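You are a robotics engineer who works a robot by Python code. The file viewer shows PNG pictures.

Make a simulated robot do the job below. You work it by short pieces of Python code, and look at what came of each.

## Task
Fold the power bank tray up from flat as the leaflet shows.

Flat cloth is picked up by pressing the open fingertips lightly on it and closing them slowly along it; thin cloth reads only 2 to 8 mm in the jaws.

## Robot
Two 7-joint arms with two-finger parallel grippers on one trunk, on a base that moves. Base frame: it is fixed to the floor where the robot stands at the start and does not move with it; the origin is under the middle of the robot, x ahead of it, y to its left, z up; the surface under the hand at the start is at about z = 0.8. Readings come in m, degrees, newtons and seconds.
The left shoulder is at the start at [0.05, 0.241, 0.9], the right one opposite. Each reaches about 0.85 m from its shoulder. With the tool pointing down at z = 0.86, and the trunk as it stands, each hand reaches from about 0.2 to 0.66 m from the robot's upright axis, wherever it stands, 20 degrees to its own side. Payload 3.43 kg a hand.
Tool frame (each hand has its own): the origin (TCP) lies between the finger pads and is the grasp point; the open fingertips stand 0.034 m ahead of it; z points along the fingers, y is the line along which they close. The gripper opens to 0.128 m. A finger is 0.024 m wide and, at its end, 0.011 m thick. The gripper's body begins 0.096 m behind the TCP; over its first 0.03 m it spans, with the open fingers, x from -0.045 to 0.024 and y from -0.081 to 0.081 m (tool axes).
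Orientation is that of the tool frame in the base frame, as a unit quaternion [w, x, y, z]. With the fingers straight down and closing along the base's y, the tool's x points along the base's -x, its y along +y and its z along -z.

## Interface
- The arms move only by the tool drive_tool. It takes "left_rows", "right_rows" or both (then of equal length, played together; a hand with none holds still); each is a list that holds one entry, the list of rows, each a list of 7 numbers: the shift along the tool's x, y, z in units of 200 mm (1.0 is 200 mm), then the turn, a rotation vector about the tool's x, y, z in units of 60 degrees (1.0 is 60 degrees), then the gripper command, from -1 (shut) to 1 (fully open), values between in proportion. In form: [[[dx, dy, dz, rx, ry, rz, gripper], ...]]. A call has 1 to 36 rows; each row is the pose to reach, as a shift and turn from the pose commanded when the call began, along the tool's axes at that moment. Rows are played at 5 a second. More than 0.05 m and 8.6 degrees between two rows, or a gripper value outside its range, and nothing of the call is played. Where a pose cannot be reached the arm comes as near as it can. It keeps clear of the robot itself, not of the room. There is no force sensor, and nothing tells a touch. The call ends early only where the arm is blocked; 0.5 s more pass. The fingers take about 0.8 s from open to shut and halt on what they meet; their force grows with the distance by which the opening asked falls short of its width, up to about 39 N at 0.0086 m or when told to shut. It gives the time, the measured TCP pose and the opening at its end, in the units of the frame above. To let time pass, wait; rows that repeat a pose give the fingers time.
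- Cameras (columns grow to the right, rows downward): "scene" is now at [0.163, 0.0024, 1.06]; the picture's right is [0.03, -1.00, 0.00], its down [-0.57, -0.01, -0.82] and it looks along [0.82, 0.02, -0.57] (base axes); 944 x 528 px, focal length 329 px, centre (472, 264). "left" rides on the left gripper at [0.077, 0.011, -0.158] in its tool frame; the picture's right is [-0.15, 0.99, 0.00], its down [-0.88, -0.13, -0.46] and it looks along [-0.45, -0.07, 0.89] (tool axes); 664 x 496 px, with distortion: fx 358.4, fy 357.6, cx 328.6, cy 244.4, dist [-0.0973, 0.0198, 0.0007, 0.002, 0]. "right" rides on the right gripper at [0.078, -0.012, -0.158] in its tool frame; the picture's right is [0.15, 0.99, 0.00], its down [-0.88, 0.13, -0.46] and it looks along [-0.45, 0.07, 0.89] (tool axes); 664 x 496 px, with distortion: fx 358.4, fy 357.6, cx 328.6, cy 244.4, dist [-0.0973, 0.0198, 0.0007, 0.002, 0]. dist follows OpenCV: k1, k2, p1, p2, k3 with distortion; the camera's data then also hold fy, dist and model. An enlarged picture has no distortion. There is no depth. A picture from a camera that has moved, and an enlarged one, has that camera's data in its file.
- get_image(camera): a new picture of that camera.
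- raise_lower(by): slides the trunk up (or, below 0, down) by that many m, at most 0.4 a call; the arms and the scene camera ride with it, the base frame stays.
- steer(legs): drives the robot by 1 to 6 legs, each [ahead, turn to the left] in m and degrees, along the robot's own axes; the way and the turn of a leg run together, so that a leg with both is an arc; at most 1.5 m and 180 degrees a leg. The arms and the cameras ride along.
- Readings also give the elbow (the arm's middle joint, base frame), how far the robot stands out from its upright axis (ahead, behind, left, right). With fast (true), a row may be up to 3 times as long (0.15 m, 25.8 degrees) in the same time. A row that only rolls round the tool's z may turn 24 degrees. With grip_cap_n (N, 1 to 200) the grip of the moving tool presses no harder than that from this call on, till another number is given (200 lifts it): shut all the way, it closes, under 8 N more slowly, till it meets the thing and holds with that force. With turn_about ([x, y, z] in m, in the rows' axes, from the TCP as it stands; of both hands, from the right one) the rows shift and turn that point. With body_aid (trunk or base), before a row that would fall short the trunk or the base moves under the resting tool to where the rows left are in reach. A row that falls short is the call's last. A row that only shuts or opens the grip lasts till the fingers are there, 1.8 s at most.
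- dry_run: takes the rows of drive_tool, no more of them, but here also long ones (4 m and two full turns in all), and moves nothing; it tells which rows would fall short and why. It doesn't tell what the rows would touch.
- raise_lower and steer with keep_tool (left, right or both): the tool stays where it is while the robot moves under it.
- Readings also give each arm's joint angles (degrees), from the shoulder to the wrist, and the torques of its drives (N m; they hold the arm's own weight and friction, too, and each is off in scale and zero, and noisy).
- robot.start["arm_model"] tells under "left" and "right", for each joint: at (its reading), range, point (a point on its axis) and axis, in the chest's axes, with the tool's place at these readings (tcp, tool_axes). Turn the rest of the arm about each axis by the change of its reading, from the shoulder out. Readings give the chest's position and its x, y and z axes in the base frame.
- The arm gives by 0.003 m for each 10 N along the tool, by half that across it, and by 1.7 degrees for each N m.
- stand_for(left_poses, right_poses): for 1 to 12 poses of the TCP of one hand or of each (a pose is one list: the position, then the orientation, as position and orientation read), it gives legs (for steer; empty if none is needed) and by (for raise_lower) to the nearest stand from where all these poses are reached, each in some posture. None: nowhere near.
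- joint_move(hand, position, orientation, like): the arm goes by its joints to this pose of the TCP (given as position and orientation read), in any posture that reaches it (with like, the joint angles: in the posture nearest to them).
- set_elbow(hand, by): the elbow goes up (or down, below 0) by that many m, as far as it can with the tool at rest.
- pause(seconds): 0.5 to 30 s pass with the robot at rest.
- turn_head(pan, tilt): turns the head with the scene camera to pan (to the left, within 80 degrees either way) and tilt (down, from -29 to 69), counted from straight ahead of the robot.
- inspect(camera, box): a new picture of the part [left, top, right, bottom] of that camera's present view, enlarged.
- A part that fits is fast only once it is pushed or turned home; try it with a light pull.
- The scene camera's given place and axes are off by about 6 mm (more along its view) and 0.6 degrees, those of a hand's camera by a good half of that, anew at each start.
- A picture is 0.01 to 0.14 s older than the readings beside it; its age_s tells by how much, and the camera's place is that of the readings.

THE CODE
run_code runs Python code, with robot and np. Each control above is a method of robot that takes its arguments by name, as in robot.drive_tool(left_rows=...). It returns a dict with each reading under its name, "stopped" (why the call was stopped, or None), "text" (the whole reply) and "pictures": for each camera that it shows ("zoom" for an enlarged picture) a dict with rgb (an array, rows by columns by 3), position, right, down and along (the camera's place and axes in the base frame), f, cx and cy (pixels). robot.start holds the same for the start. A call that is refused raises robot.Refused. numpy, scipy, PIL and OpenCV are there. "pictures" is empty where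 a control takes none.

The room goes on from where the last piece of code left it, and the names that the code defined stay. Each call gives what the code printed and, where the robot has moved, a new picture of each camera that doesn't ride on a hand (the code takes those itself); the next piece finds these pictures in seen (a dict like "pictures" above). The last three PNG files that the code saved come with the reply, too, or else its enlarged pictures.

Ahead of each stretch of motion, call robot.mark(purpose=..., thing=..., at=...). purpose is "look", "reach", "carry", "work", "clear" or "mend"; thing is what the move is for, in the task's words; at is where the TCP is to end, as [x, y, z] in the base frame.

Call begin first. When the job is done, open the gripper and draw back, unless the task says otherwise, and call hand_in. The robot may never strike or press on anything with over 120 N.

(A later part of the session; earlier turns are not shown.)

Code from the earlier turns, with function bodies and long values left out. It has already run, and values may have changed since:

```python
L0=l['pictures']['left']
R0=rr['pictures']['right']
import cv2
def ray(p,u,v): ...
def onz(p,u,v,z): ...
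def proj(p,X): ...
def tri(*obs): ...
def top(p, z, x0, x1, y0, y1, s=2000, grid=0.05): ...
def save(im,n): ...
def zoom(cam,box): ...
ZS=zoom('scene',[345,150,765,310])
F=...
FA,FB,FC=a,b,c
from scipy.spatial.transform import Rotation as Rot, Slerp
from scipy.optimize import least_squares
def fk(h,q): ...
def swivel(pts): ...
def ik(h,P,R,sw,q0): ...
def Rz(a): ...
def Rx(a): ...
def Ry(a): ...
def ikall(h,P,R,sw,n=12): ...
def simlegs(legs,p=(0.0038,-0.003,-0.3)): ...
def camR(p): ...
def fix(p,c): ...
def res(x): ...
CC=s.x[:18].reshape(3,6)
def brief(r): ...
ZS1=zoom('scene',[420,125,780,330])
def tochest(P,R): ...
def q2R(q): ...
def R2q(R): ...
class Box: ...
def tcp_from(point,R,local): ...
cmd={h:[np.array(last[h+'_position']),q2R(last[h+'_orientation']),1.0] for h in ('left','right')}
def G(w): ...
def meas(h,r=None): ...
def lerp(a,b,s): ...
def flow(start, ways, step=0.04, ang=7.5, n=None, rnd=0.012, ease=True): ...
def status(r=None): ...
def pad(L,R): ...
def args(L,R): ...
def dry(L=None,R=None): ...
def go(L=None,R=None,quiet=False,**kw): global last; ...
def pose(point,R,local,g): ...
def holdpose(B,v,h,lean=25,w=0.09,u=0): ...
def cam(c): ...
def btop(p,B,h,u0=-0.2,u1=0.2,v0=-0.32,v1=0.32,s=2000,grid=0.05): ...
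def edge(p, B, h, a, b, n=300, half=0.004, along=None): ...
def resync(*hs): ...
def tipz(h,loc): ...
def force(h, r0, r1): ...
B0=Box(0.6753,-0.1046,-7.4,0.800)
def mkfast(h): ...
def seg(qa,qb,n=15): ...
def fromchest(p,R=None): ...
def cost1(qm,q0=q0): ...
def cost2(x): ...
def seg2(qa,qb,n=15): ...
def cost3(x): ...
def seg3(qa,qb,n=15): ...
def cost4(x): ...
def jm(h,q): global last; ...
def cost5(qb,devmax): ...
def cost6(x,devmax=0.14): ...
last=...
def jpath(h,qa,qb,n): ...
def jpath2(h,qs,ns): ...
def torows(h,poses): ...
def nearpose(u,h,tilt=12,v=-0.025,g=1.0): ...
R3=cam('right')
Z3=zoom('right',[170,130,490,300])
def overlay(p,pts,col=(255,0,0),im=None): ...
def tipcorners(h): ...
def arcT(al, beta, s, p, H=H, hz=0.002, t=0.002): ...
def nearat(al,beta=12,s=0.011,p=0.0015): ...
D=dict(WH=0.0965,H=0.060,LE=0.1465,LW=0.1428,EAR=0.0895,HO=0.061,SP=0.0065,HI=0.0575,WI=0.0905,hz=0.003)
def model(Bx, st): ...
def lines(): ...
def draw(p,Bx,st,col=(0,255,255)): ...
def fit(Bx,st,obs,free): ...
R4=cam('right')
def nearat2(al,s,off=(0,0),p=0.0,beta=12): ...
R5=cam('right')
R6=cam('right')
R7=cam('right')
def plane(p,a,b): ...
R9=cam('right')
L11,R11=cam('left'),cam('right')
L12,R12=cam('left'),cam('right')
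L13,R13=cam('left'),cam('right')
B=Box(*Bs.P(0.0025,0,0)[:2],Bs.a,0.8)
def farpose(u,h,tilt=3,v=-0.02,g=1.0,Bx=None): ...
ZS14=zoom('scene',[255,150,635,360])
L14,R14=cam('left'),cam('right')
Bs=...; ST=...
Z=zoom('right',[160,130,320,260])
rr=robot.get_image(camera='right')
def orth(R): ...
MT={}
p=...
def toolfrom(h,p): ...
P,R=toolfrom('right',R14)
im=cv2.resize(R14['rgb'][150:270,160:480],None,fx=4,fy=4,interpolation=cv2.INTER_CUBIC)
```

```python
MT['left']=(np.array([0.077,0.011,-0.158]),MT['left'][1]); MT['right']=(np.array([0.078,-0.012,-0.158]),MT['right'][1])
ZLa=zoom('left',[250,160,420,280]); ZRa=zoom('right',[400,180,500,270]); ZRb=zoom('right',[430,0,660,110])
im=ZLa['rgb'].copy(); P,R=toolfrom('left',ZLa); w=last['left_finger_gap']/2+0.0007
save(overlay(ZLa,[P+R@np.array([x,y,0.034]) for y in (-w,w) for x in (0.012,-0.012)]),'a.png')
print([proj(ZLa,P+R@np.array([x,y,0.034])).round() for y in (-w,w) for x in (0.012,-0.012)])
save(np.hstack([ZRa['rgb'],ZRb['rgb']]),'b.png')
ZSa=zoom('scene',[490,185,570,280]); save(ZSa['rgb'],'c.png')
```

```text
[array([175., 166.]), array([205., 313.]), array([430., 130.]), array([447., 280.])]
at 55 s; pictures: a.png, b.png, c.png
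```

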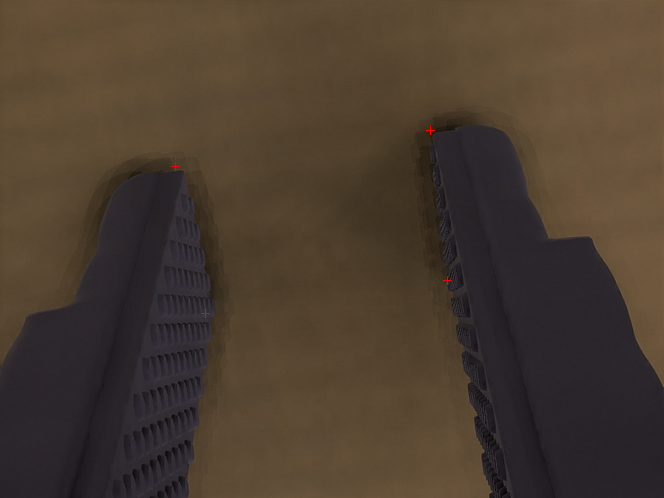

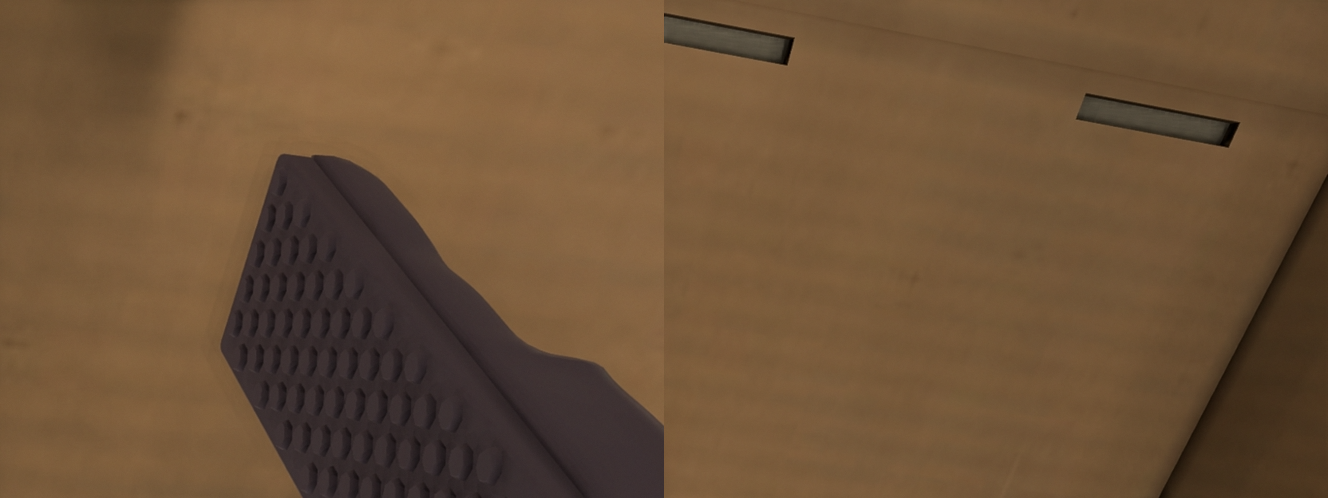

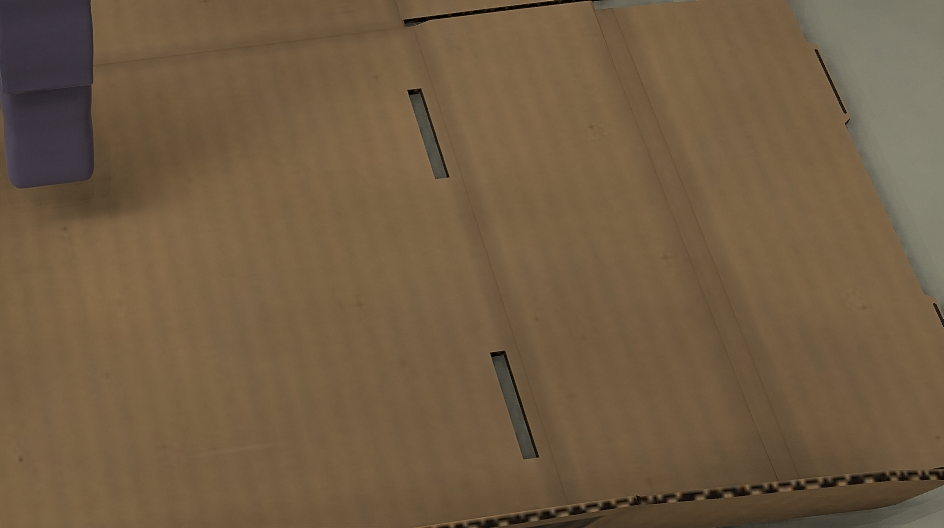

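```python
def toolpt(h,p,loc): P,R=toolfrom(h,p); return P+R@np.array(loc)
print('left tips z',[toolpt('left',pp,(-0.012,y,0.034))[2].round(4) for pp in (L11,L12,L13,L14) for y in (-0.0235,0.0235)])
w=0.0647
tips=[(FA,(409,474),toolpt('left',L0,(0.012,-w,0.034))),(FB,(443,450),toolpt('left',L0,(0.012,w,0.034))),(FB,(579,372),toolpt('left',L0,(-0.012,w,0.034))),(FC,(224,338),toolpt('right',R0,(0.012,w,0.034))),(FC,(833,332),toolpt('right',R0,(-0.012,-w,0.034)))]
own=[(2,Z,(247,184),toolpt('right',Z,(0.012,-w,0.034))),(2,Z,(248,328),toolpt('right',Z,(-0.012,-w,0.034))),(2,ZRa,(280,154),toolpt('right',ZRa,(0.012,w,0.034))),(2,ZRa,(220,349),toolpt('right',ZRa,(-0.012,w,0.034))),
     (1,ZLa,(183,171),toolpt('left',ZLa,(0.012,-0.0187,0.034))),(1,ZLa,(433,132),toolpt('left',ZLa,(0.012,0.0187,0.034)))]
own+=[(0,p,uv,X) for p,uv,X in tips]
PT={'A':[(0,ZS,887,337),(2,ZR0,51,177),(1,ZL0,38,284),(0,ZS1,896,327)]} if False else {}
ZR0=F['A'][1][0]; ZL0=F['A'][2][0]
for k in F: PT[k]=[({id(ZS):0,id(ZL0):1,id(ZR0):2}[id(p)],p,u,v) for p,u,v in F[k]]
for k,uv in dict(A=(896,326),B=(46,323),C=(733,419),D=(257,418),E=(702,336),F=(249,334)).items(): PT[k].append((0,ZS1,*uv))
for i,(a,b) in enumerate([((422,93),(505,351)),((413,119),(490,352)),((576,122),(539,457)),((565,147),(524,459)),((131,37),(449,177)),((123,65),(436,179))]): PT['s%d'%i]=[(2,ZRb,*a),(0,ZSa,*b)]
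names=list(PT)
def res(x):
    C=x[:18].reshape(3,6); z=x[18]; XY=x[19:].reshape(-1,2); r=[(z-0.8030)/0.0007]
    for c,p,uv,X in own:
        d=np.linalg.norm(np.array(X)-p['position']); r+=list((proj(fix(p,C[c]),X)-uv)/p['f']*d/0.0006)
    for k,xy in zip(names,XY):
        for c,p,u,v in PT[k]: r+=list((proj(fix(p,C[c]),[*xy,z])-(u,v))/1.5)
    r+=list(C[0,:3]/0.008)+list(C[0,3:]/0.5)+list(C[1:,:3].ravel()/0.003)+list(C[1:,3:].ravel()/0.4)
    return np.array(r)
x0=np.r_[CC.ravel(),0.803,np.ravel([onz(*PT[k][0][1:],0.803)[:2] for k in names])]
s=least_squares(res,x0,x_scale='jac',loss='soft_l1'); C2=s.x[:18].reshape(3,6); print(C2,s.x[18]); print(np.round(s.fun,1))
print(dict(zip(names,np.round(s.x[19:].reshape(-1,2),4).tolist())))
```

```text
left tips z [np.float64(0.8039), np.float64(0.8037), np.float64(0.8038), np.float64(0.8035), np.float64(0.8037), np.float64(0.8035), np.float64(0.8036), np.float64(0.8028)]
[[ 0.0066  0.001   0.0125 -0.142   0.5467 -0.3394]
 [ 0.001  -0.0019 -0.0039 -0.5891 -0.5121 -0.1375]
 [ 0.0003  0.0009  0.001  -0.3595  0.0873  0.1497]] 0.8020513239019801
[-1.4  0.  -0.7 -0.3  0.6  0.7  0.   0.2  0.9  0.1 -0.8  0.2  0.1 -0.8  1.1 -0.5  0.4  1.  -0.8  2.   0.1 -0.8 -0.2 -0.  -1.   0.7 -0.   0.2  0.2
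  0.9  0.2 -0.2 -1.2  0.2  0.7  0.4  0.8 -0.2 -0.4  0.1 -0.6 -0.4  0.2 -0.1 -0.  -0.2 -0.4  0.1  0.1 -0.2  0.5  0.2  0.5 -0.4 -0.4 -0.7 -0.6 -0.1
  0.2 -0.2 -0.7 -0.1 -0.1  0.1  0.2  0.2  0.1 -0.  -0.3 -0.4 -0.1  0.1  0.7 -0.1  0.   0.1  0.1 -0.3 -0.2 -0.   0.4 -0.1  0.2  0.4 -0.1  0.2 -0.1
 -0.4 -0.2  0.8  0.1  1.6 -0.3  1.1 -0.7  0.3 -0.6 -1.3  0.1  0.3  0.3 -1.5 -1.3 -0.3 -0.9  0.2  0.4]
{'A': [0.5514, -0.3639], 'B': [0.6202, 0.1779], 'C': [0.5023, -0.2267], 'D': [0.5382, 0.058], 'E': [0.56, -0.2347], 'F': [0.5969, 0.0515], 's0': [0.6052, 0.012], 's1': [0.6049, 0.0166], 's2': [0.5684, 0.0105], 's3': [0.5681, 0.015], 's4': [0.6709, 0.0147], 's5': [0.6707, 0.0193]}
at 55 s; pictures: none, as the robot has not moved
```

```python
CC=C2; CI={'scene':0,'left':1,'right':2}
def camf(c):
    p=cam(c); q=fix(p,CC[CI[c]]); q['raw']=p; return q
def zoomf(c,box):
    p=zoom(c,box); q=fix(p,CC[CI[c]]); q['raw']=p; return q
def tool(h): return toolfrom(h,cam(h))
def tp(h,loc,Bx=None):
    P,R=tool(h); return (Bx or B).inv(P+R@np.array(loc))
p=fix(ZS1,CC[0])
pts={'tNL':(257,418),'tNR':(733,419),'tFL':(230,56),'tFR':(593,59),'iNL':(46,323),'iNR':(896,326),'iFL':(60,116),'iFR':(788,122),'o1NL':(148,332),'o1NR':(800,335),'o1FL':(146,110),'o1FR':(699,114)}
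b,_=fit(B0,{},[(p,k,v) for k,v in pts.items()],[])
for k,v in pts.items(): print(k,b.inv(onz(p,*v,0.803))[:2],end=' ')
p=fix(ZS14,CC[0])
Bs,ST=fit(Bs,ST,[(p,'iNL',(33,427)),(p,'iNR',(917,294)),(p,'iFL',(68,180)),(p,'iFR',(822,87)),(p,'tFR',(635,44)),(p,'tNL',(222,394)),(p,'tNR',(745,314))],['wN'])
print('right cam far edge',[(round(edge(fix(R14,CC[2]),Bs,0.003,(0.145,v),(0.172,v))[0],4)) for v in (-0.10,-0.06,-0.02,0.01,0.04)])
print('left cam far edge',[(round(edge(fix(L14,CC[1]),Bs,0.003,(0.145,v),(0.170,v))[0],4)) for v in (0.0,0.04,0.08)])
print('scene far edge',[(round(edge(p,Bs,0.003,(0.145,v),(0.170,v))[0],4)) for v in (-0.1,-0.06,0.04,0.08)])
for i in range(6): print(Bs.inv([*s.x[19:].reshape(-1,2)[6+i],0.803]),end=' ')
print(); print('right tips',tp('right',(0,-0.064,0.034),Bs),tp('right',(0,0.064,0.034),Bs),'cmd',Bs.inv(cmd['right'][0]+cmd['right'][1]@[0,-0.064,0.034]))
```

```text
box [ 0.6752 -0.1034] -7.35 {} res [0, 0, -1, 0, -1, 0, 0, 0, 1, 0, -1, 1, 0, 0, 0, -1, 0, -1, -1, -1, 1, 2, 1, 1]
tNL [-0.1566  0.1429] tNR [-0.1563 -0.1437] tFL [0.1566 0.1422] tFR [ 0.1563 -0.1428] iNL [-0.0902  0.2724] iNR [-0.0898 -0.2724] iFL [0.0908 0.2718] iFR [ 0.0898 -0.2715] o1NL [-0.0966  0.2077] o1NR [-0.0969 -0.2075] o1FL [0.0976 0.2081] o1FR [ 0.0974 -0.2071] box [0.6313 0.1582] 2.04 {'wN': 73.1} res [-1, -1, -5, 3, 0, 0, -3, 2, -3, 1, 3, -2, 7, 1]
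right cam far edge [np.float64(0.1586), np.float64(0.1585), np.float64(0.1585), np.float64(0.1581), np.float64(0.158)]
left cam far edge [np.float64(0.1591), np.float64(0.1587), np.float64(0.1583)]
scene far edge [np.float64(0.1584), np.float64(0.1582), np.float64(0.158), np.float64(0.1578)]
[-0.0313 -0.1451  0.003 ] [-0.0314 -0.1405  0.003 ] [-0.0681 -0.1454  0.003 ] [-0.0683 -0.1408  0.003 ] [ 0.0344 -0.1448  0.003 ] [ 0.0344 -0.1402  0.003 ] 
right tips [ 0.163  -0.0196  0.029 ] [ 0.0352 -0.019   0.036 ] cmd [ 0.1622 -0.0213  0.03  ]
at 55 s; pictures: none, as the robot has not moved
```

```python
B=Box(*Bs.P(0.0018,-0.003,0)[:2],Bs.a,0.8)
Pm,Rm=tool('left'); c0=list(cmd['left'])
hold=[np.r_[c0[0][:2]+B.R[:2,:2]@np.array([0.005,0.0]),c0[0][2]-0.0045],c0[1],c0[2]]
Lr=[lerp(c0,hold,0.5),hold]
Rr=[farpose(0.162,0.016),farpose(0.1605,0.005),farpose(0.160,0.0003),farpose(0.1595,-0.0003),farpose(0.157,-0.0003),farpose(0.1545,-0.0003),farpose(0.1525,-0.0002)]
go(L=Lr,R=Rr)
print('right tips',tp('right',(0,-0.064,0.034)),tp('right',(0,-0.075,0.034)),tp('right',(0,0.064,0.034)))
Z=zoomf('right',[160,130,320,260]); save(Z['rgb'],'a.png'); save(zoomf('left',[0,70,160,200])['rgb'],'b.png')
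print('far edge',[(round(edge(camf('right'),B,0.003,(0.145,v),(0.172,v))[0],4)) for v in (-0.10,-0.06,-0.04)])
```

```text
t 56.3 stopped None
  left [0.623  0.2248 0.838 ] err mm [-1.6 -0.6  6.2] deg [-0.24  0.24 -0.05] gap 0.0369 
      q [103.4, 31.9, -125.9, 104.7, -71.0, 36.4, -30.2] tq [8.62, 0.52, 0.85, -2.88, -1.61, -0.55, -0.18] elb [0.5112, 0.5624, 1.2005]
  right [0.7285 0.1383 0.8376] err mm [ 4.3 -0.2  0.5] deg [ 0.06 -0.57 -0.17] gap 0.1281 
      q [79.4, 5.3, -86.3, 57.9, 81.5, -88.2, -41.0] tq [13.5, -0.74, 5.11, 1.49, 0.74, -1.13, 0.07] elb [0.5366, -0.081, 1.0938]
right tips [ 0.1561 -0.0199  0.0015] [ 0.1671 -0.0199  0.001 ] [ 0.0282 -0.0195  0.0067]
far edge [np.float64(0.1568), np.float64(0.1566), np.float64(0.1566)]
at 56 s; pictures: scene, a.png, b.png
```

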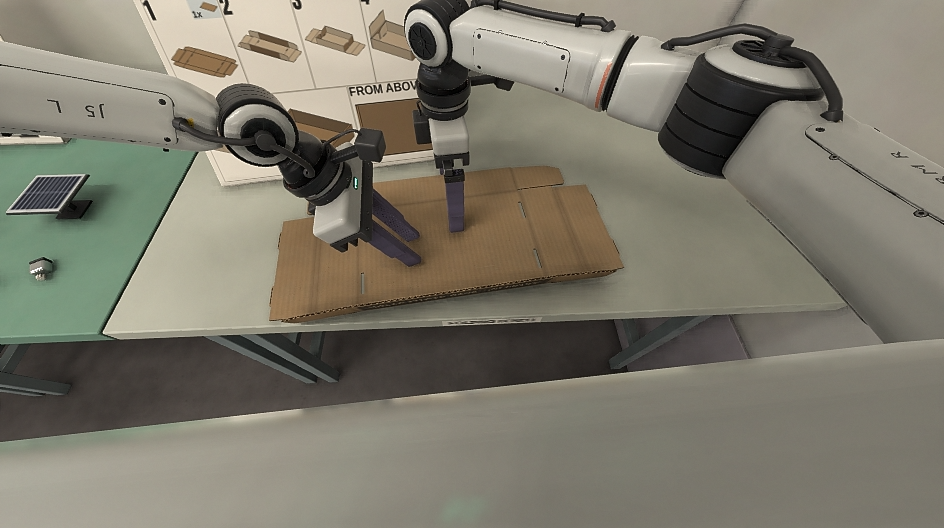

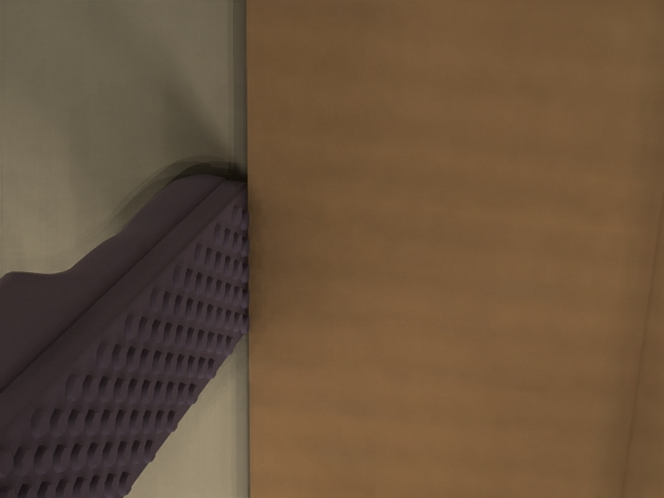

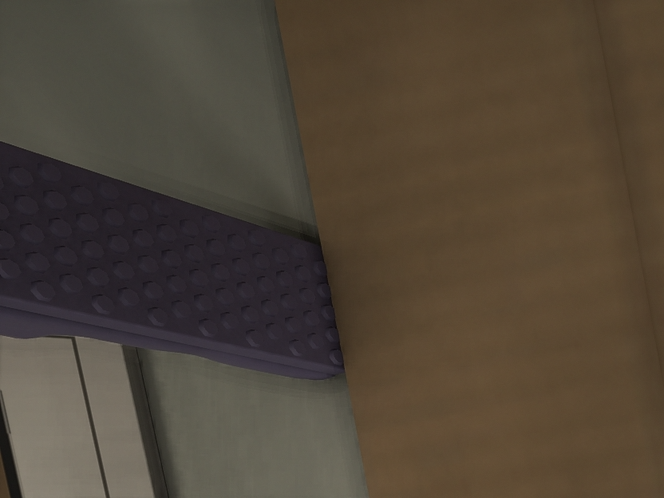

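```python
WH=0.095
def farat(al,beta,s,p):
    d,h=arcT(al,beta,s,p,H=0.0615,hz=0.0018,t=0.0015); return farpose(WH-d,h,beta)
def farsched(a): return farat(a,np.interp(a,[0,20,60],[3,4,10]),np.interp(a,[0,35,85],[0.0005,0.001,0.013]),np.interp(a,[0,30,60],[0.0055,0.005,0.003]))
robot.mark(purpose='work',thing='far long wall of the tray',at=[float(x) for x in farsched(142)[0]])
go(R=[farsched(a) for a in (1,4,8,13,19,25,32,39,45)])
print('right tips',tp('right',(0,-0.064,0.034)))
save(zoomf('right',[160,130,320,260])['rgb'],'a.png'); ZS15=zoomf('scene',[255,140,635,350]); save(draw(ZS15,B,dict(ST,wF=45)),'b.png')
```

```text
t 58.4 stopped None
  left [0.6251 0.2243 0.8386] err mm [ 0.5 -1.1  6.8] deg [-0.43  0.01 -0.34] gap 0.0369 
      q [103.2, 32.0, -125.7, 104.4, -70.8, 36.4, -30.8] tq [7.93, 0.6, 0.34, -2.67, -1.36, 0.22, -0.15] elb [0.5126, 0.5622, 1.199]
  right [0.7079 0.1394 0.8837] err mm [-2.3  1.4 -0. ] deg [ 0.06 -0.05 -0.01] gap 0.1281 
      q [82.6, 5.2, -82.9, 58.2, 86.2, -96.6, -40.7] tq [16.94, -0.12, 6.28, 0.77, 0.06, -0.21, 0.05] elb [0.5365, -0.0784, 1.1106]
right tips [ 0.1335 -0.0187  0.0418]
at 58 s; pictures: scene, a.png, b.png
```

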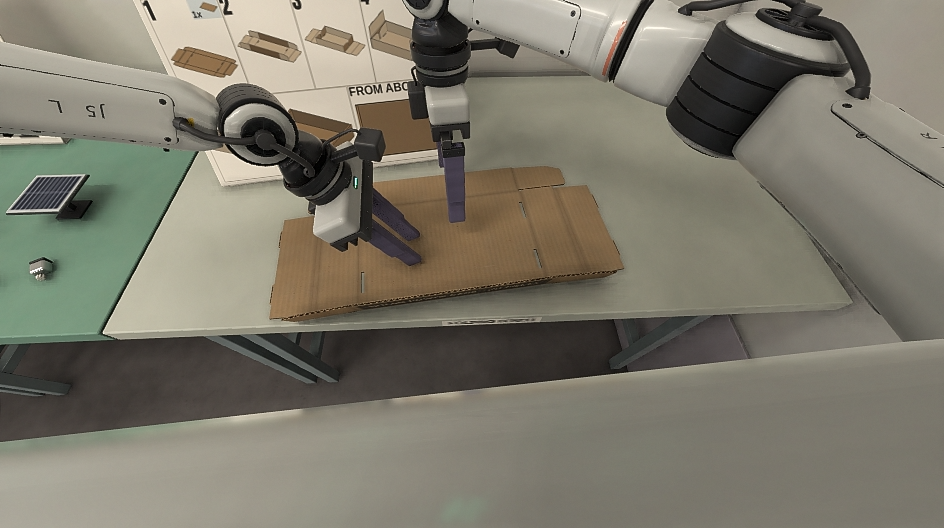

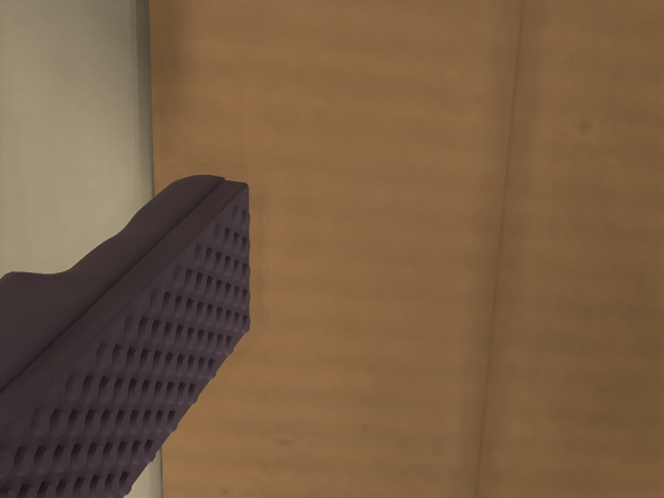

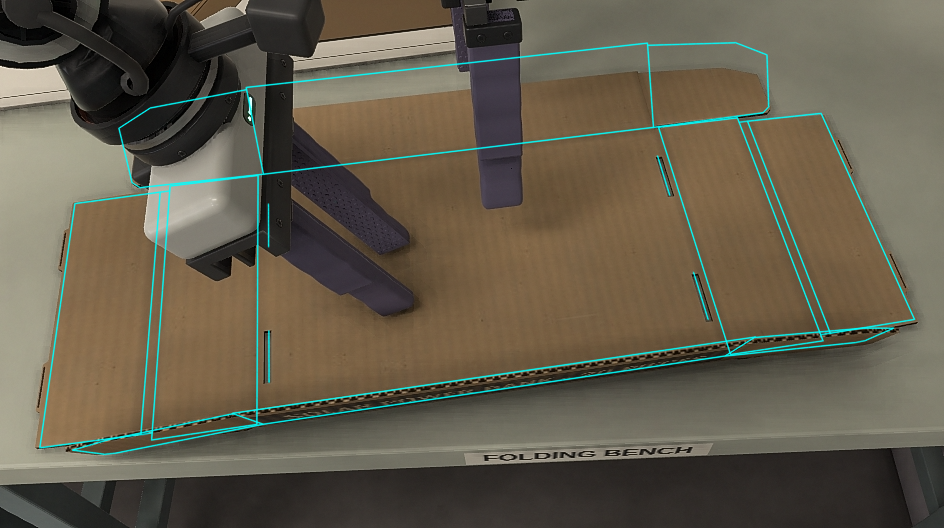

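```python
for nm,pp,rd,err in (('free R3',R3,(0.5169,0.1301,0.908),(0,0,0)),('30deg',R4,(0.5478,0.14,0.8711),(-2.4,0.3,-4.1)),('105deg',R5,(0.61,0.1373,0.8956),(-2.8,1.5,0.2)),('70 back',R6,(0.5796,0.1387,0.8911),(0.5,0.3,-0.6)),('free 45',R7,(0.5602,0.1438,0.8753),(1.3,3.8,-1.4)),('114',R9,(0.6304,0.1369,0.8894),(-0.5,2.6,3.4)),('free',R11,(0.5744,0.1355,0.8822),(0.9,0.2,0.3)),('143',R12,(0.6545,0.1379,0.8777),(-2.6,1.6,7.3)),('free',R13,(0.5998,0.1338,0.8921),(2.2,1,0.6)),('free far',R14,(0.7316,0.1417,0.866),(-0.4,0.7,-1.3))):
    c=np.array(rd)-np.array(err)/1000; print(nm,np.round((toolfrom('right',pp)[0]-c)*1000,1))
print('now',np.round((tool('right')[0]-cmd['right'][0])*1000,1))
Rn_=camf('right'); print('far edge',[(round(edge(Rn_,B,0.003,(0.145,v),(0.172,v))[0],4)) for v in (-0.10,-0.07)], [(round(edge(ZS15,B,0.003,(0.145,v),(0.172,v))[0],4)) for v in (-0.12,-0.07,0.05)])
save(zoomf('scene',[490,155,580,205])['rgb'],'a.png')
```

```text
free R3 [-0.7  0.1 -0.9]
30deg [-2.9  0.5 -1.4]
105deg [-1.6  1.6  0.3]
70 back [ 2.   1.8 -0.7]
free 45 [ 1.1  2.3 -0.3]
114 [-0.1  3.5  3.7]
free [1.  1.4 1.2]
143 [-1.4  1.2  7.1]
free [0.4 2.  1.3]
free far [ 0.9  1.5 -0.8]
now [-1.7  1.2  0.3]
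far edge [np.float64(0.1553), np.float64(0.1554)] [np.float64(0.1555), np.float64(0.1558), np.float64(0.1564)]
at 58 s; pictures: a.png
```

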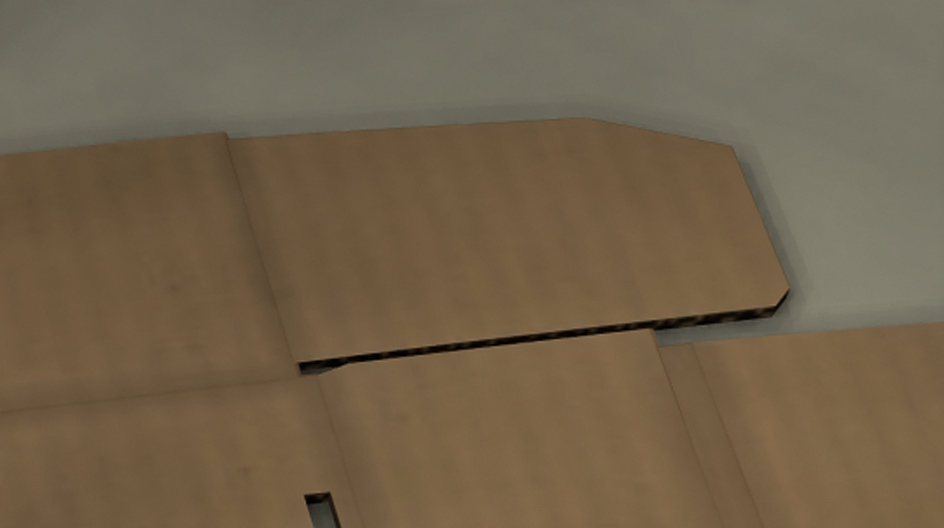

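```python
B=Box(*B.P(-0.0007,0,0)[:2],B.a-0.2,0.8)
c0=list(cmd['left']); hold=[c0[0]+np.array([0,0,-0.005]),c0[1],c0[2]]
Lr=[lerp(c0,hold,s) for s in (0.3,0.6,1.0)]
Rr=[farpose(0.150,0.034,5),farpose(0.161,0.02,3),farpose(0.162,0.007,2.5),farpose(0.161,0.0,2.5),farpose(0.159,-0.001,2.5),farpose(0.155,-0.001,2.8),farpose(0.151,-0.001,3.1),farpose(0.148,-0.001,3.4),farpose(0.146,-0.001,3.5)]
robot.mark(purpose='mend',thing='far long wall of the tray',at=[float(x) for x in Rr[-1][0]])
go(L=Lr,R=Rr)
print('right tips',tp('right',(0,-0.064,0.034)),tp('right',(0,-0.075,0.034)),tp('right',(0,0.064,0.034)))
ZA=zoomf('left',[20,110,130,190]); save(ZA['rgb'],'a.png'); SA=zoomf('scene',[420,150,580,240])
print('far edge',[(round(edge(camf('right'),B,0.003,(0.145,v),(0.172,v))[0],4)) for v in (-0.10,-0.06,-0.04)],[(round(edge(SA,B,0.003,(0.145,v),(0.18,v))[0],4)) for v in (-0.12,-0.07)])
if tp('right',(0,-0.064,0.034))[0]>0.153:
    robot.mark(purpose='work',thing='far long wall of the tray',at=[float(x) for x in farsched(142)[0]])
    go(R=[farpose(0.146,h,3.5) for h in (0.0005,0.002,0.0035,0.005)])
    print('right tips',tp('right',(0,-0.064,0.034)))
    ZB=zoomf('left',[20,110,130,190]); save(ZB['rgb'],'b.png'); SB=zoomf('scene',[420,150,580,240]); save(SB['rgb'],'c.png')
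    print('far edge',[(round(edge(camf('right'),B,0.003,(0.145,v),(0.172,v))[0],4)) for v in (-0.10,-0.06,-0.04)],[(round(edge(SB,B,0.003,(0.145,v),(0.18,v))[0],4)) for v in (-0.12,-0.07)])
```

```text
STOPPED t: 60.8
left_position: [0.6246, 0.2241, 0.8388]
left_orientation: [-0.157, -0.687, 0.692, -0.156]
left_finger_gap: 0.0361
left_joint angles: [103.1, 32.3, -124.8, 104.2, -69.9, 37.7, -32.0]
left_joint torques: [13.86, 0.43, 5.35, -1.44, -0.05, -0.89, -0.04]
left_elbow: [0.5114, 0.5635, 1.1964]
right_position: [0.7241, 0.1353, 0.8367]
right_orientation: [0.016, 0.716, -0.698, -0.009]
right_finger_gap: 0.1281
right_joint angles: [79.8, 6.5, -86.7, 60.3, 81.5, -88.4, -39.3]
right_joint torques: [16.25, -0.72, 6.78, 0.71, 0.04, -0.13, 0.02]
right_elbow: [0.534, -0.0878, 1.0921]
left joints allow a turn about the tool's z of: [140.0, -230.0]
right joints allow a turn about the tool's z of: [210.0, -130.0]
trunk travel left (down, up): [-0.318, 0.083]
robot x, y, heading: [0.1842, 0.1812, -1.4]
stands out: [0.625, 0.28, 0.464, 0.321]
chest position: [0.184, 0.1784, 1.1464]
chest axes: [[0.9997, -0.0258, 0.0004], [0.0258, 0.9997, -0.0001], [-0.0004, 0.0001, 1.0]]
head pan, tilt: [-6.0, 60.0]
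stopped in row 9 (left hand): the arm was blocked; the commanded pose is now the measured one
t 60.8 stopped stopped in row 9 (left hand): the arm was blocked; the commanded pose is now the measured one
  left [0.6246 0.2241 0.8388] err mm [-0.  -1.3 12. ] deg [-0.33  0.47 -0.85] gap 0.0361 
      q [103.1, 32.3, -124.8, 104.2, -69.9, 37.7, -32.0] tq [13.86, 0.43, 5.35, -1.44, -0.05, -0.89, -0.04] elb [0.5114, 0.5635, 1.1964]
  right [0.7241 0.1353 0.8367] err mm [ 6.8 -2.6 -0.1] deg [-0.5  -1.48 -0.36] gap 0.1281 
      q [79.8, 6.5, -86.7, 60.3, 81.5, -88.4, -39.3] tq [16.25, -0.72, 6.78, 0.71, 0.04, -0.13, 0.02] elb [0.534, -0.0878, 1.0921]
right tips [ 0.1552 -0.0222  0.0008] [ 0.1662 -0.0222  0.0004] [ 0.0273 -0.0212  0.0053]
far edge [np.float64(0.1515), np.float64(0.1523), np.float64(0.1529)] [np.float64(0.1497), np.float64(0.151)]
t 62.6 stopped None
  left [0.6248 0.2241 0.8388] err mm [ 0.2 -1.3 12. ] deg [-0.51  0.3  -0.9 ] gap 0.0361 
      q [103.2, 32.3, -125.0, 104.4, -70.2, 37.4, -31.7] tq [13.18, 0.97, 4.86, -0.91, -0.02, -0.41, -0.09] elb [0.5114, 0.5635, 1.1964]
  right [0.7245 0.1343 0.8427] err mm [ 7.2 -3.6 -0.1] deg [-0.26 -1.24 -0.37] gap 0.1281 
      q [80.2, 6.7, -86.3, 60.6, 81.8, -89.1, -39.2] tq [16.92, -0.21, 6.57, 1.17, 0.02, -0.09, 0.05] elb [0.5344, -0.0867, 1.0942]
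right tips [ 0.1536 -0.0227  0.0072]
far edge [np.float64(0.1511), np.float64(0.152), np.float64(0.1525)] [np.float64(0.1497), np.float64(0.151)]
at 63 s; pictures: scene, a.png, b.png, c.png
```

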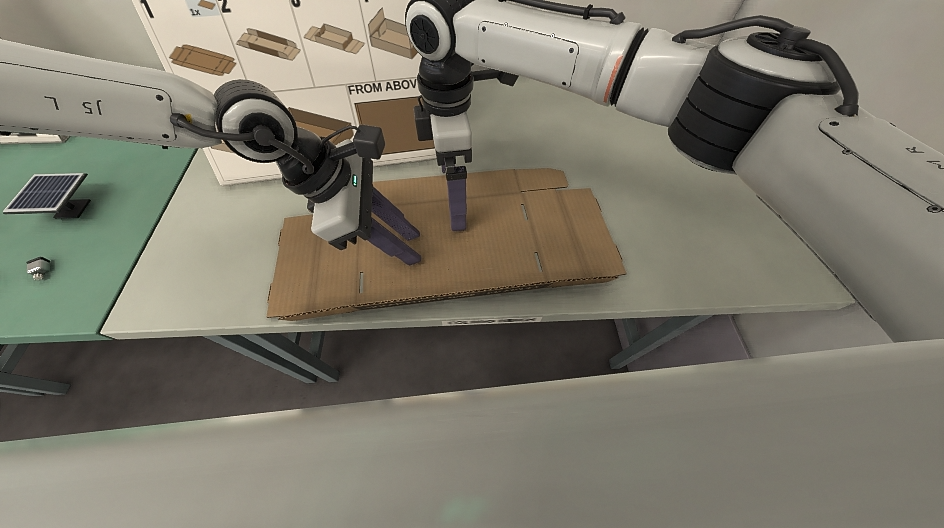

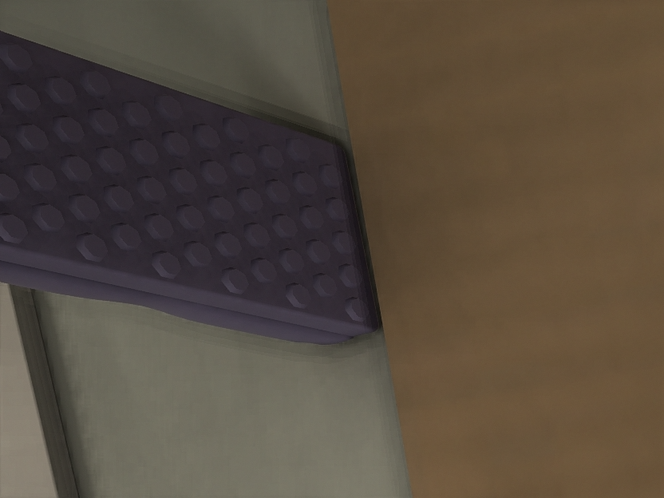

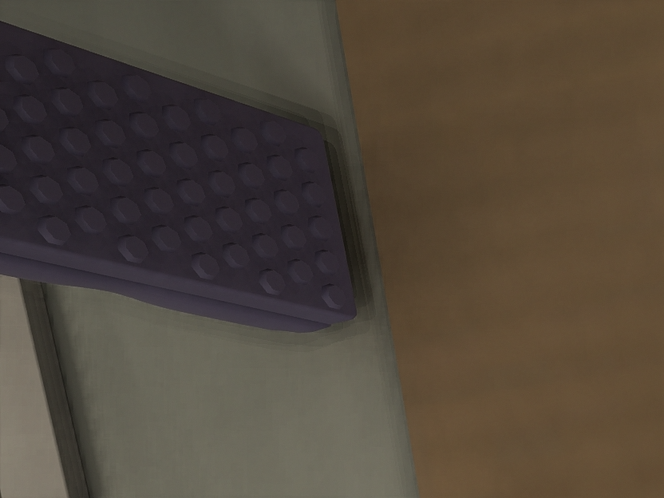

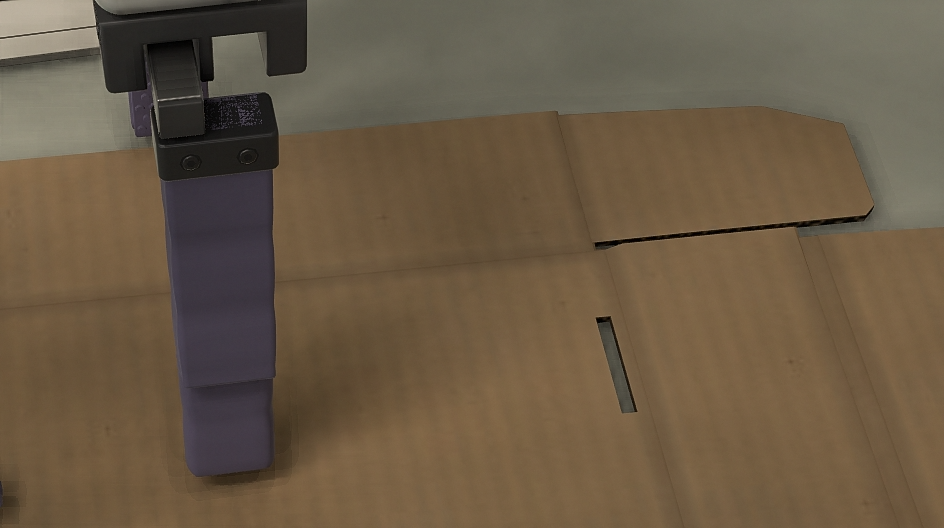

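```python
def sync(*hs):
    for h in hs: P,R=tool(h); cmd[h][0],cmd[h][1]=P,R
_go=go
def go(L=None,R=None,quiet=False,**kw):
    global last
    L,R=pad(L,R); last=robot.drive_tool(**args(L,R),**kw)
    if L: cmd['left']=list(L[-1])
    if R: cmd['right']=list(R[-1])
    if last['stopped']:
        print('STOPPED',last['stopped']); sync('left','right')
    if not quiet:
        print('t',last['t'])
        for h in ('left','right'):
            P,Rr_=tool(h); print(' ',h,'err mm',np.round((P-cmd[h][0])*1000,1),'deg',np.round(np.degrees(Rot.from_matrix(Rr_@cmd[h][1].T).as_rotvec()),2),'gap',last[h+'_finger_gap'],'q',np.round(last[h+'_joint angles']).astype(int).tolist(),'tq',last[h+'_joint torques'])
    return not last['stopped']
sync('left','right')
def fitslots(p,Bx,st=None):
    # refine the floor's pose from the dark slots that are in view
    obs=[]
    for su in (-1,1):
        for sv in (-1,1):
            u0,v0=su*0.0509,sv*D['SV']
            im=btop(p,Bx,0.003,u0-0.026,u0+0.026,v0-0.008,v0+0.008,s=4000,grid=0).astype(float)
            f=(im[...,0]-im[...,2])/(im.sum(-1)+30); m=f<(np.median(f)*0.55)
            n,lab,stt,cen=cv2.connectedComponentsWithStats(m.astype(np.uint8))
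            if n<2: continue
            i=1+np.argmax(stt[1:,4]); x,y,w,h,a=stt[i]
            if 135<h<160 and 12<w<30: obs.append((np.array([u0,v0]),np.array([u0+0.026-(y+h/2-0.5)/4000,v0+0.008-cen[i][0]/4000])))
    return obs
D['SV']=0.1395
ZS16=zoomf('scene',[255,140,635,350]); save(draw(ZS16,B,ST),'a.png')
for o in fitslots(ZS16,Box(*B.P(-0.002,0,0)[:2],B.a-1.3,0.8)): print(o)
print([(round(edge(ZS16,B,0.003,(0.14,v),(0.175,v))[0],4)) for v in (-0.13,-0.08,0.04,0.09)])
```

```text
(array([-0.0509, -0.1395]), array([-0.0534, -0.1398]))
(array([-0.0509,  0.1395]), array([-0.0528,  0.1398]))
(array([ 0.0509, -0.1395]), array([ 0.0486, -0.1397]))
[np.float64(0.1496), np.float64(0.1511), np.float64(0.1542), np.float64(0.1553)]
at 63 s; pictures: a.png
```

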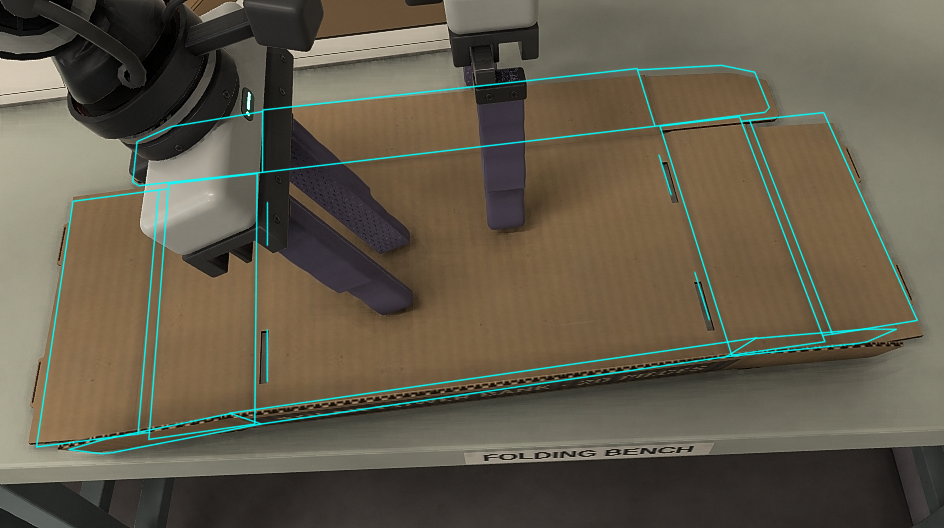

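```python
def refit(ps,Bx,verbose=True):
    for it in range(2):
        obs=[o for p in ps for o in fitslots(p,Bx)]
        if len(obs)<2: print('few slots',len(obs)); return Bx
        A=np.array([o[0] for o in obs]); Y=np.array([o[1] for o in obs]); a=A-A.mean(0); y=Y-Y.mean(0)
        th=np.arctan2((a[:,0]*y[:,1]-a[:,1]*y[:,0]).sum(),(a*y).sum()); Rr=Rz(np.degrees(th))[:2,:2]; t=Y.mean(0)-Rr@A.mean(0)
        Bx=Box(*Bx.P(*t,0)[:2],Bx.a+np.degrees(th),0.8)
    if verbose: print('box',Bx.c[:2],round(Bx.a,2),'from',len(obs),'slots, res mm',np.round((Y-A@Rr.T-t)*1000,1).tolist())
    return Bx
B=refit([ZS16],Box(*B.P(-0.004,0,0)[:2],B.a-1.3,0.8))
print([(round(edge(ZS16,B,0.003,(0.14,v),(0.175,v))[0],4)) for v in (-0.13,-0.08,0.04,0.09)])
hp=lambda h,w,u: holdpose(B,0.06,h,w=w,u=u)
c0=list(cmd['left']); up=[c0[0]+np.array([0,0,0.005]),c0[1],G(0.04)]
Lr=[up,hp(0.009,0.065,-0.012),hp(0.009,0.088,-0.024),hp(0.008,0.088,-0.024),hp(0.005,0.088,-0.024),hp(0.0,0.088,-0.024),hp(-0.004,0.088,-0.024)]
Rr=[farpose(0.160,0.007,2.5)]*3+[farpose(0.1605,0.004,2.5),farpose(0.1605,0.001,2.5),farpose(0.160,-0.0005,2.5),farpose(0.159,-0.0008,2.5),farpose(0.156,-0.0008,2.8),farpose(0.153,-0.0008,3.1),farpose(0.1505,-0.0008,3.4),farpose(0.1485,-0.0008,3.5)]
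robot.mark(purpose='mend',thing='far long wall of the tray',at=[float(x) for x in Rr[-1][0]])
ok=go(L=Lr,R=Rr)
def look():
    print('right tips',tp('right',(0,-0.064,0.034)),tp('right',(0,0.064,0.034)))
    S=zoomf('scene',[420,150,580,240])
    print('far edge',[(round(edge(camf('right'),B,0.003,(0.145,v),(0.172,v))[0],4)) for v in (-0.10,-0.06,-0.04)],[(round(edge(S,B,0.003,(0.145,v),(0.19,v))[0],4)) for v in (-0.12,-0.07)])
    return zoomf('left',[0,100,130,195])['rgb']
a=look(); save(a,'a.png')
if ok:
    robot.mark(purpose='work',thing='far long wall of the tray',at=[float(x) for x in farsched(142)[0]])
    go(R=[farpose(0.1485,h,3.5) for h in (0.0007,0.0022,0.0037,0.0052)])
    save(look(),'b.png')
```

```text
box [0.6284 0.155 ] 0.45 from 3 slots, res mm [[-0.1, -0.3], [-0.0, 0.4], [0.1, -0.1]]
[np.float64(0.1569), np.float64(0.1571), np.float64(0.1572), np.float64(0.1573)]
t 65.3
  left err mm [-0.9 -0.9  6.6] deg [-0.22  0.17 -0.44] gap 0.0884 q [105, 32, -127, 109, -74, 35, -25] tq [8.02, 0.04, 1.01, -4.04, -1.39, -0.57, 0.04]
  right err mm [ 3.9 -1.4  0.3] deg [-0.09 -1.54 -0.46] gap 0.1281 q [79, 8, -86, 63, 81, -88, -37] tq [11.76, -2.45, 5.83, 2.92, 2.08, -1.88, -0.16]
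right tips [ 0.1534 -0.022   0.0012] [ 0.0255 -0.021   0.0056]
far edge [np.float64(0.1529), np.float64(0.1535), np.float64(0.1538)] [np.float64(0.1528), np.float64(0.1536)]
t 66.5
  left err mm [-1.  -1.   6.6] deg [-0.22  0.16 -0.54] gap 0.0884 q [105, 32, -127, 109, -74, 35, -25] tq [8.11, 0.63, 1.04, -3.86, -1.42, -0.61, 0.12]
  right err mm [ 5.4 -3.  -1.7] deg [-0.17 -0.85 -0.56] gap 0.1281 q [80, 8, -86, 62, 82, -89, -37] tq [14.05, -3.0, 6.55, 3.2, 1.81, -1.5, -0.13]
right tips [ 0.1544 -0.0237  0.0044] [ 0.0265 -0.0224  0.0103]
far edge [np.float64(0.1545), np.float64(0.155), np.float64(0.1555)] [np.float64(0.1557), np.float64(0.1564)]
at 66 s; pictures: scene, a.png, b.png
```

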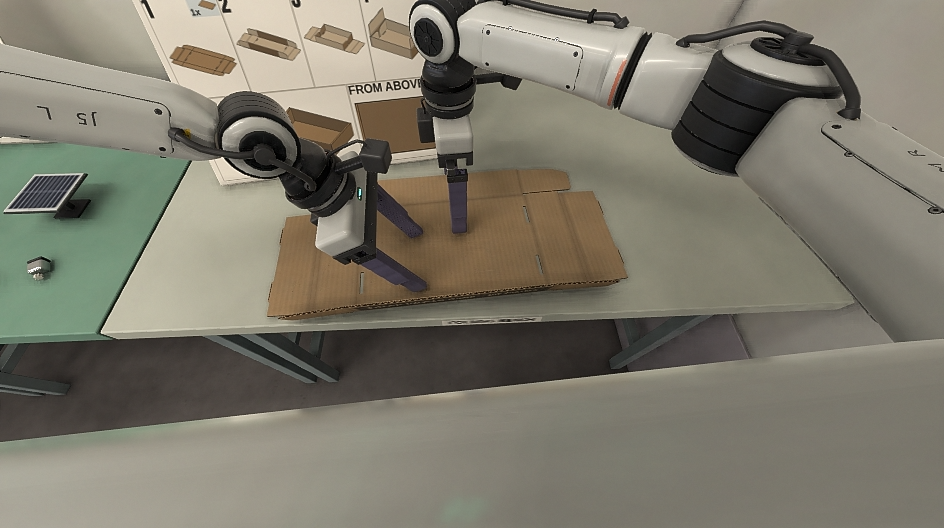

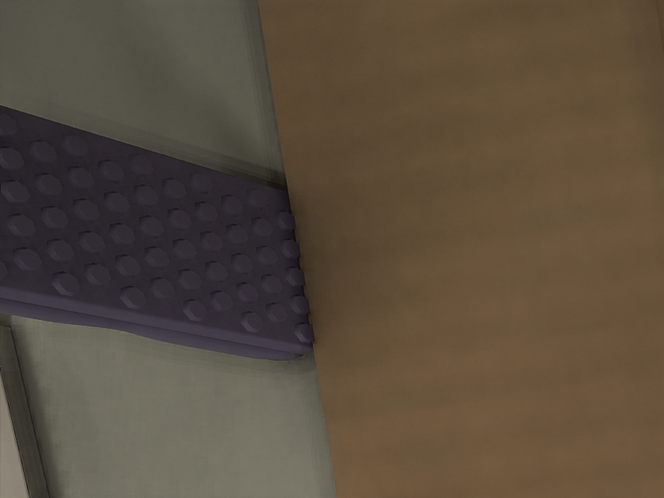

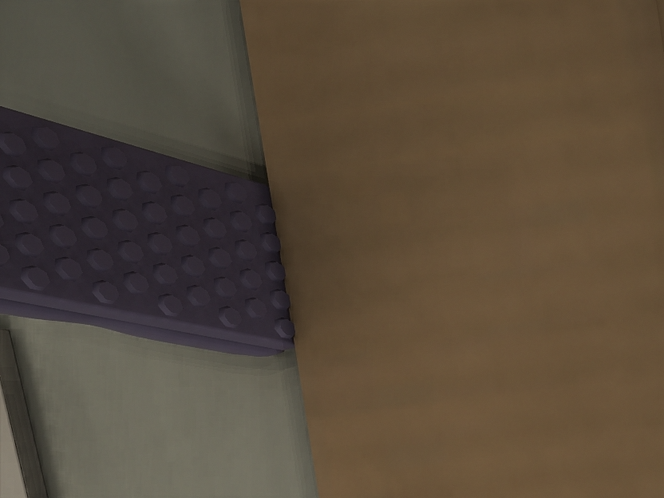

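```python
B=Box(*B.P(-0.0028,0,0)[:2],B.a-0.5,0.8)
print(B.inv(cmd['right'][0]+cmd['right'][1]@[0,-0.064,0.034]),tp('right',(0,-0.064,0.034)))
def farsched(a): return farat(a,np.interp(a,[0,20,60],[3.5,4.5,10]),np.interp(a,[0,30,85],[-0.0005,0.0,0.013]),np.interp(a,[0,30,60],[0.006,0.006,0.003]))
print([np.round(B.inv(farsched(a)[0]+farsched(a)[1]@[0,-0.064,0.034]),4).tolist() for a in (4,8,25)])
go(R=[farsched(a) for a in (6,9,12,16,20,25)])
print('right tips',tp('right',(0,-0.064,0.034)))
save(zoomf('left',[0,70,130,165])['rgb'],'a.png'); ZS17=zoomf('scene',[255,140,635,350]); save(draw(ZS17,B,dict(ST,wF=24)),'b.png')
```

```text
[ 0.1515 -0.0187  0.0052] [ 0.1574 -0.0223  0.0044]
[[0.1505, -0.02, 0.0054], [0.1501, -0.02, 0.0096], [0.1454, -0.02, 0.0271]]
t 68.6
  left err mm [ 1.  -2.5  5.9] deg [-0.41  0.19 -0.66] gap 0.0881 q [105, 32, -127, 108, -74, 35, -26] tq [8.31, 0.38, 0.67, -3.0, -1.3, -0.22, 0.15]
  right err mm [-0.3  0.4  0.3] deg [-0.01  0.21 -0.07] gap 0.1281 q [81, 7, -84, 62, 84, -94, -37] tq [16.18, -0.92, 6.4, 0.82, 0.0, -0.04, 0.02]
right tips [ 0.145  -0.0197  0.0272]
at 69 s; pictures: scene, a.png, b.png
```

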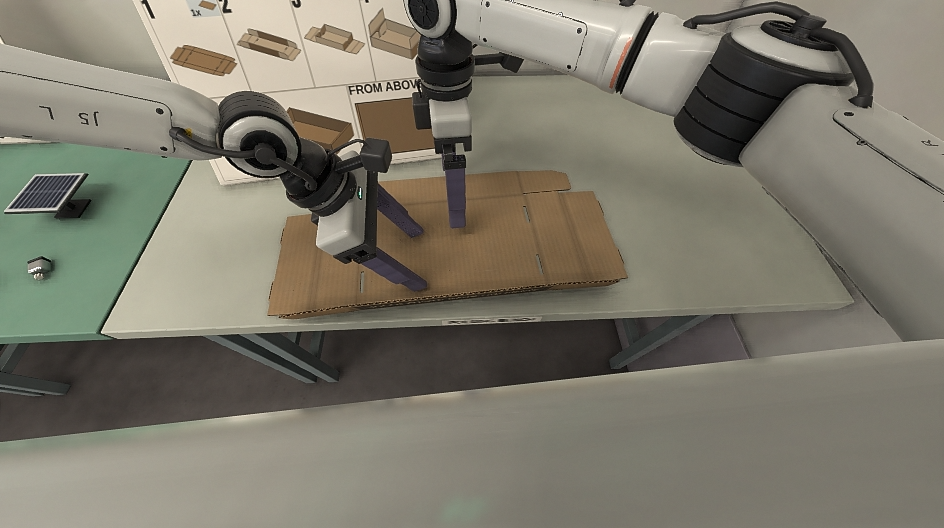

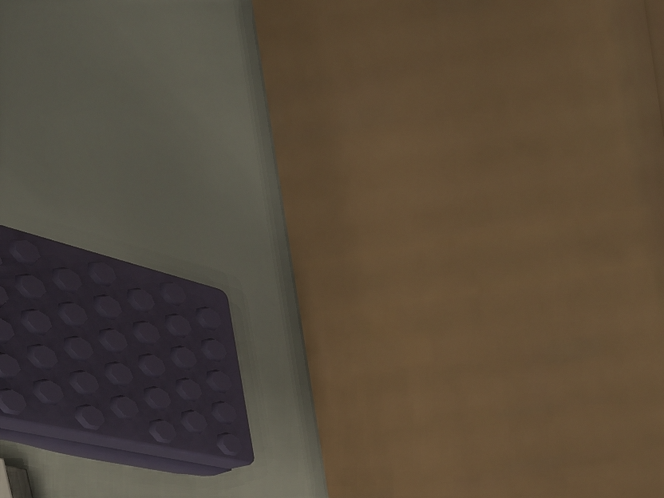

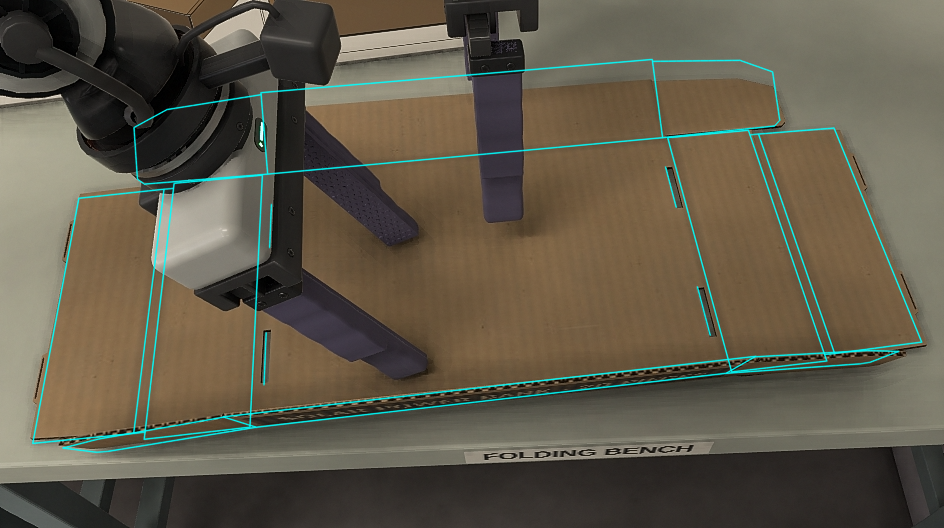

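```python
B=refit([ZS17],B)
tn,tf=tp('left',(-0.012,0.05,0.034)),tp('left',(-0.012,-0.05,0.034)); print('left tips',tn,tf)
# bench front edge (top) from the scene picture
ZE=zoomf('scene',[255,290,635,350]); 
def greyedge(p,y):
    xs=np.linspace(0.47,0.53,240); X=np.stack([xs,np.full_like(xs,y),np.full_like(xs,0.8)],-1)
    prof=np.mean([cv2.remap(p['rgb'],*[c.astype(np.float32)[None] for c in proj(p,X+[0,dy,0]).T],cv2.INTER_LINEAR)[0].mean(-1) for dy in np.linspace(-.004,.004,9)],0)
    return xs,prof
for y in (-0.05,0.03,0.42):
    xs,pr=greyedge(ZS17,y); print(y,[(round(x,3),int(v)) for x,v in zip(xs[::8],pr[::8])])
save(top(ZS17,0.8,0.46,0.56,-0.15,0.45,s=2000,grid=0.02),'a.png')
```

```text
box [0.6257 0.1534] -0.55 from 3 slots, res mm [[-0.5, -0.3], [-0.0, 0.3], [0.5, -0.1]]
left tips [-0.0716  0.0582  0.0021] [0.0284 0.0587 0.0018]
-0.05 [(np.float64(0.47), 36), (np.float64(0.472), 33), (np.float64(0.474), 106), (np.float64(0.476), 105), (np.float64(0.478), 103), (np.float64(0.48), 103), (np.float64(0.482), 110), (np.float64(0.484), 125), (np.float64(0.486), 107), (np.float64(0.488), 104), (np.float64(0.49), 104), (np.float64(0.492), 103), (np.float64(0.494), 100), (np.float64(0.496), 99), (np.float64(0.498), 98), (np.float64(0.5), 96), (np.float64(0.502), 93), (np.float64(0.504), 92), (np.float64(0.506), 91), (np.float64(0.508), 90), (np.float64(0.51), 81), (np.float64(0.512), 79), (np.float64(0.514), 76), (np.float64(0.516), 73), (np.float64(0.518), 72), (np.float64(0.52), 68), (np.float64(0.522), 62), (np.float64(0.524), 61), (np.float64(0.526), 45), (np.float64(0.528), 53)]
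0.03 [(np.float64(0.47), 38), (np.float64(0.472), 38), (np.float64(0.474), 37), (np.float64(0.476), 37), (np.float64(0.478), 36), (np.float64(0.48), 99), (np.float64(0.482), 102), (np.float64(0.484), 105), (np.float64(0.486), 109), (np.float64(0.488), 93), (np.float64(0.49), 118), (np.float64(0.492), 107), (np.float64(0.494), 101), (np.float64(0.496), 99), (np.float64(0.498), 98), (np.float64(0.5), 96), (np.float64(0.502), 95), (np.float64(0.504), 92), (np.float64(0.506), 89), (np.float64(0.508), 89), (np.float64(0.51), 86), (np.float64(0.512), 84), (np.float64(0.514), 78), (np.float64(0.516), 75), (np.float64(0.518), 73), (np.float64(0.52), 69), (np.float64(0.522), 60), (np.float64(0.524), 51), (np.float64(0.526), 52), (np.float64(0.528), 37)]
0.42 [(np.float64(0.47), 0), (np.float64(0.472), 0), (np.float64(0.474), 0), (np.float64(0.476), 0), (np.float64(0.478), 0), (np.float64(0.48), 0), (np.float64(0.482), 0), (np.float64(0.484), 0), (np.float64(0.486), 48), (np.float64(0.488), 71), (np.float64(0.49), 96), (np.float64(0.492), 95), (np.float64(0.494), 95), (np.float64(0.496), 85), (np.float64(0.498), 66), (np.float64(0.5), 46), (np.float64(0.502), 38), (np.float64(0.504), 38), (np.float64(0.506), 38), (np.float64(0.508), 38), (np.float64(0.51), 38), (np.float64(0.512), 99), (np.float64(0.514), 131), (np.float64(0.516), 131), (np.float64(0.518), 130), (np.float64(0.52), 130), (np.float64(0.522), 160), (np.float64(0.524), 167), (np.float64(0.526), 155), (np.float64(0.528), 154)]
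at 69 s; pictures: a.png
```

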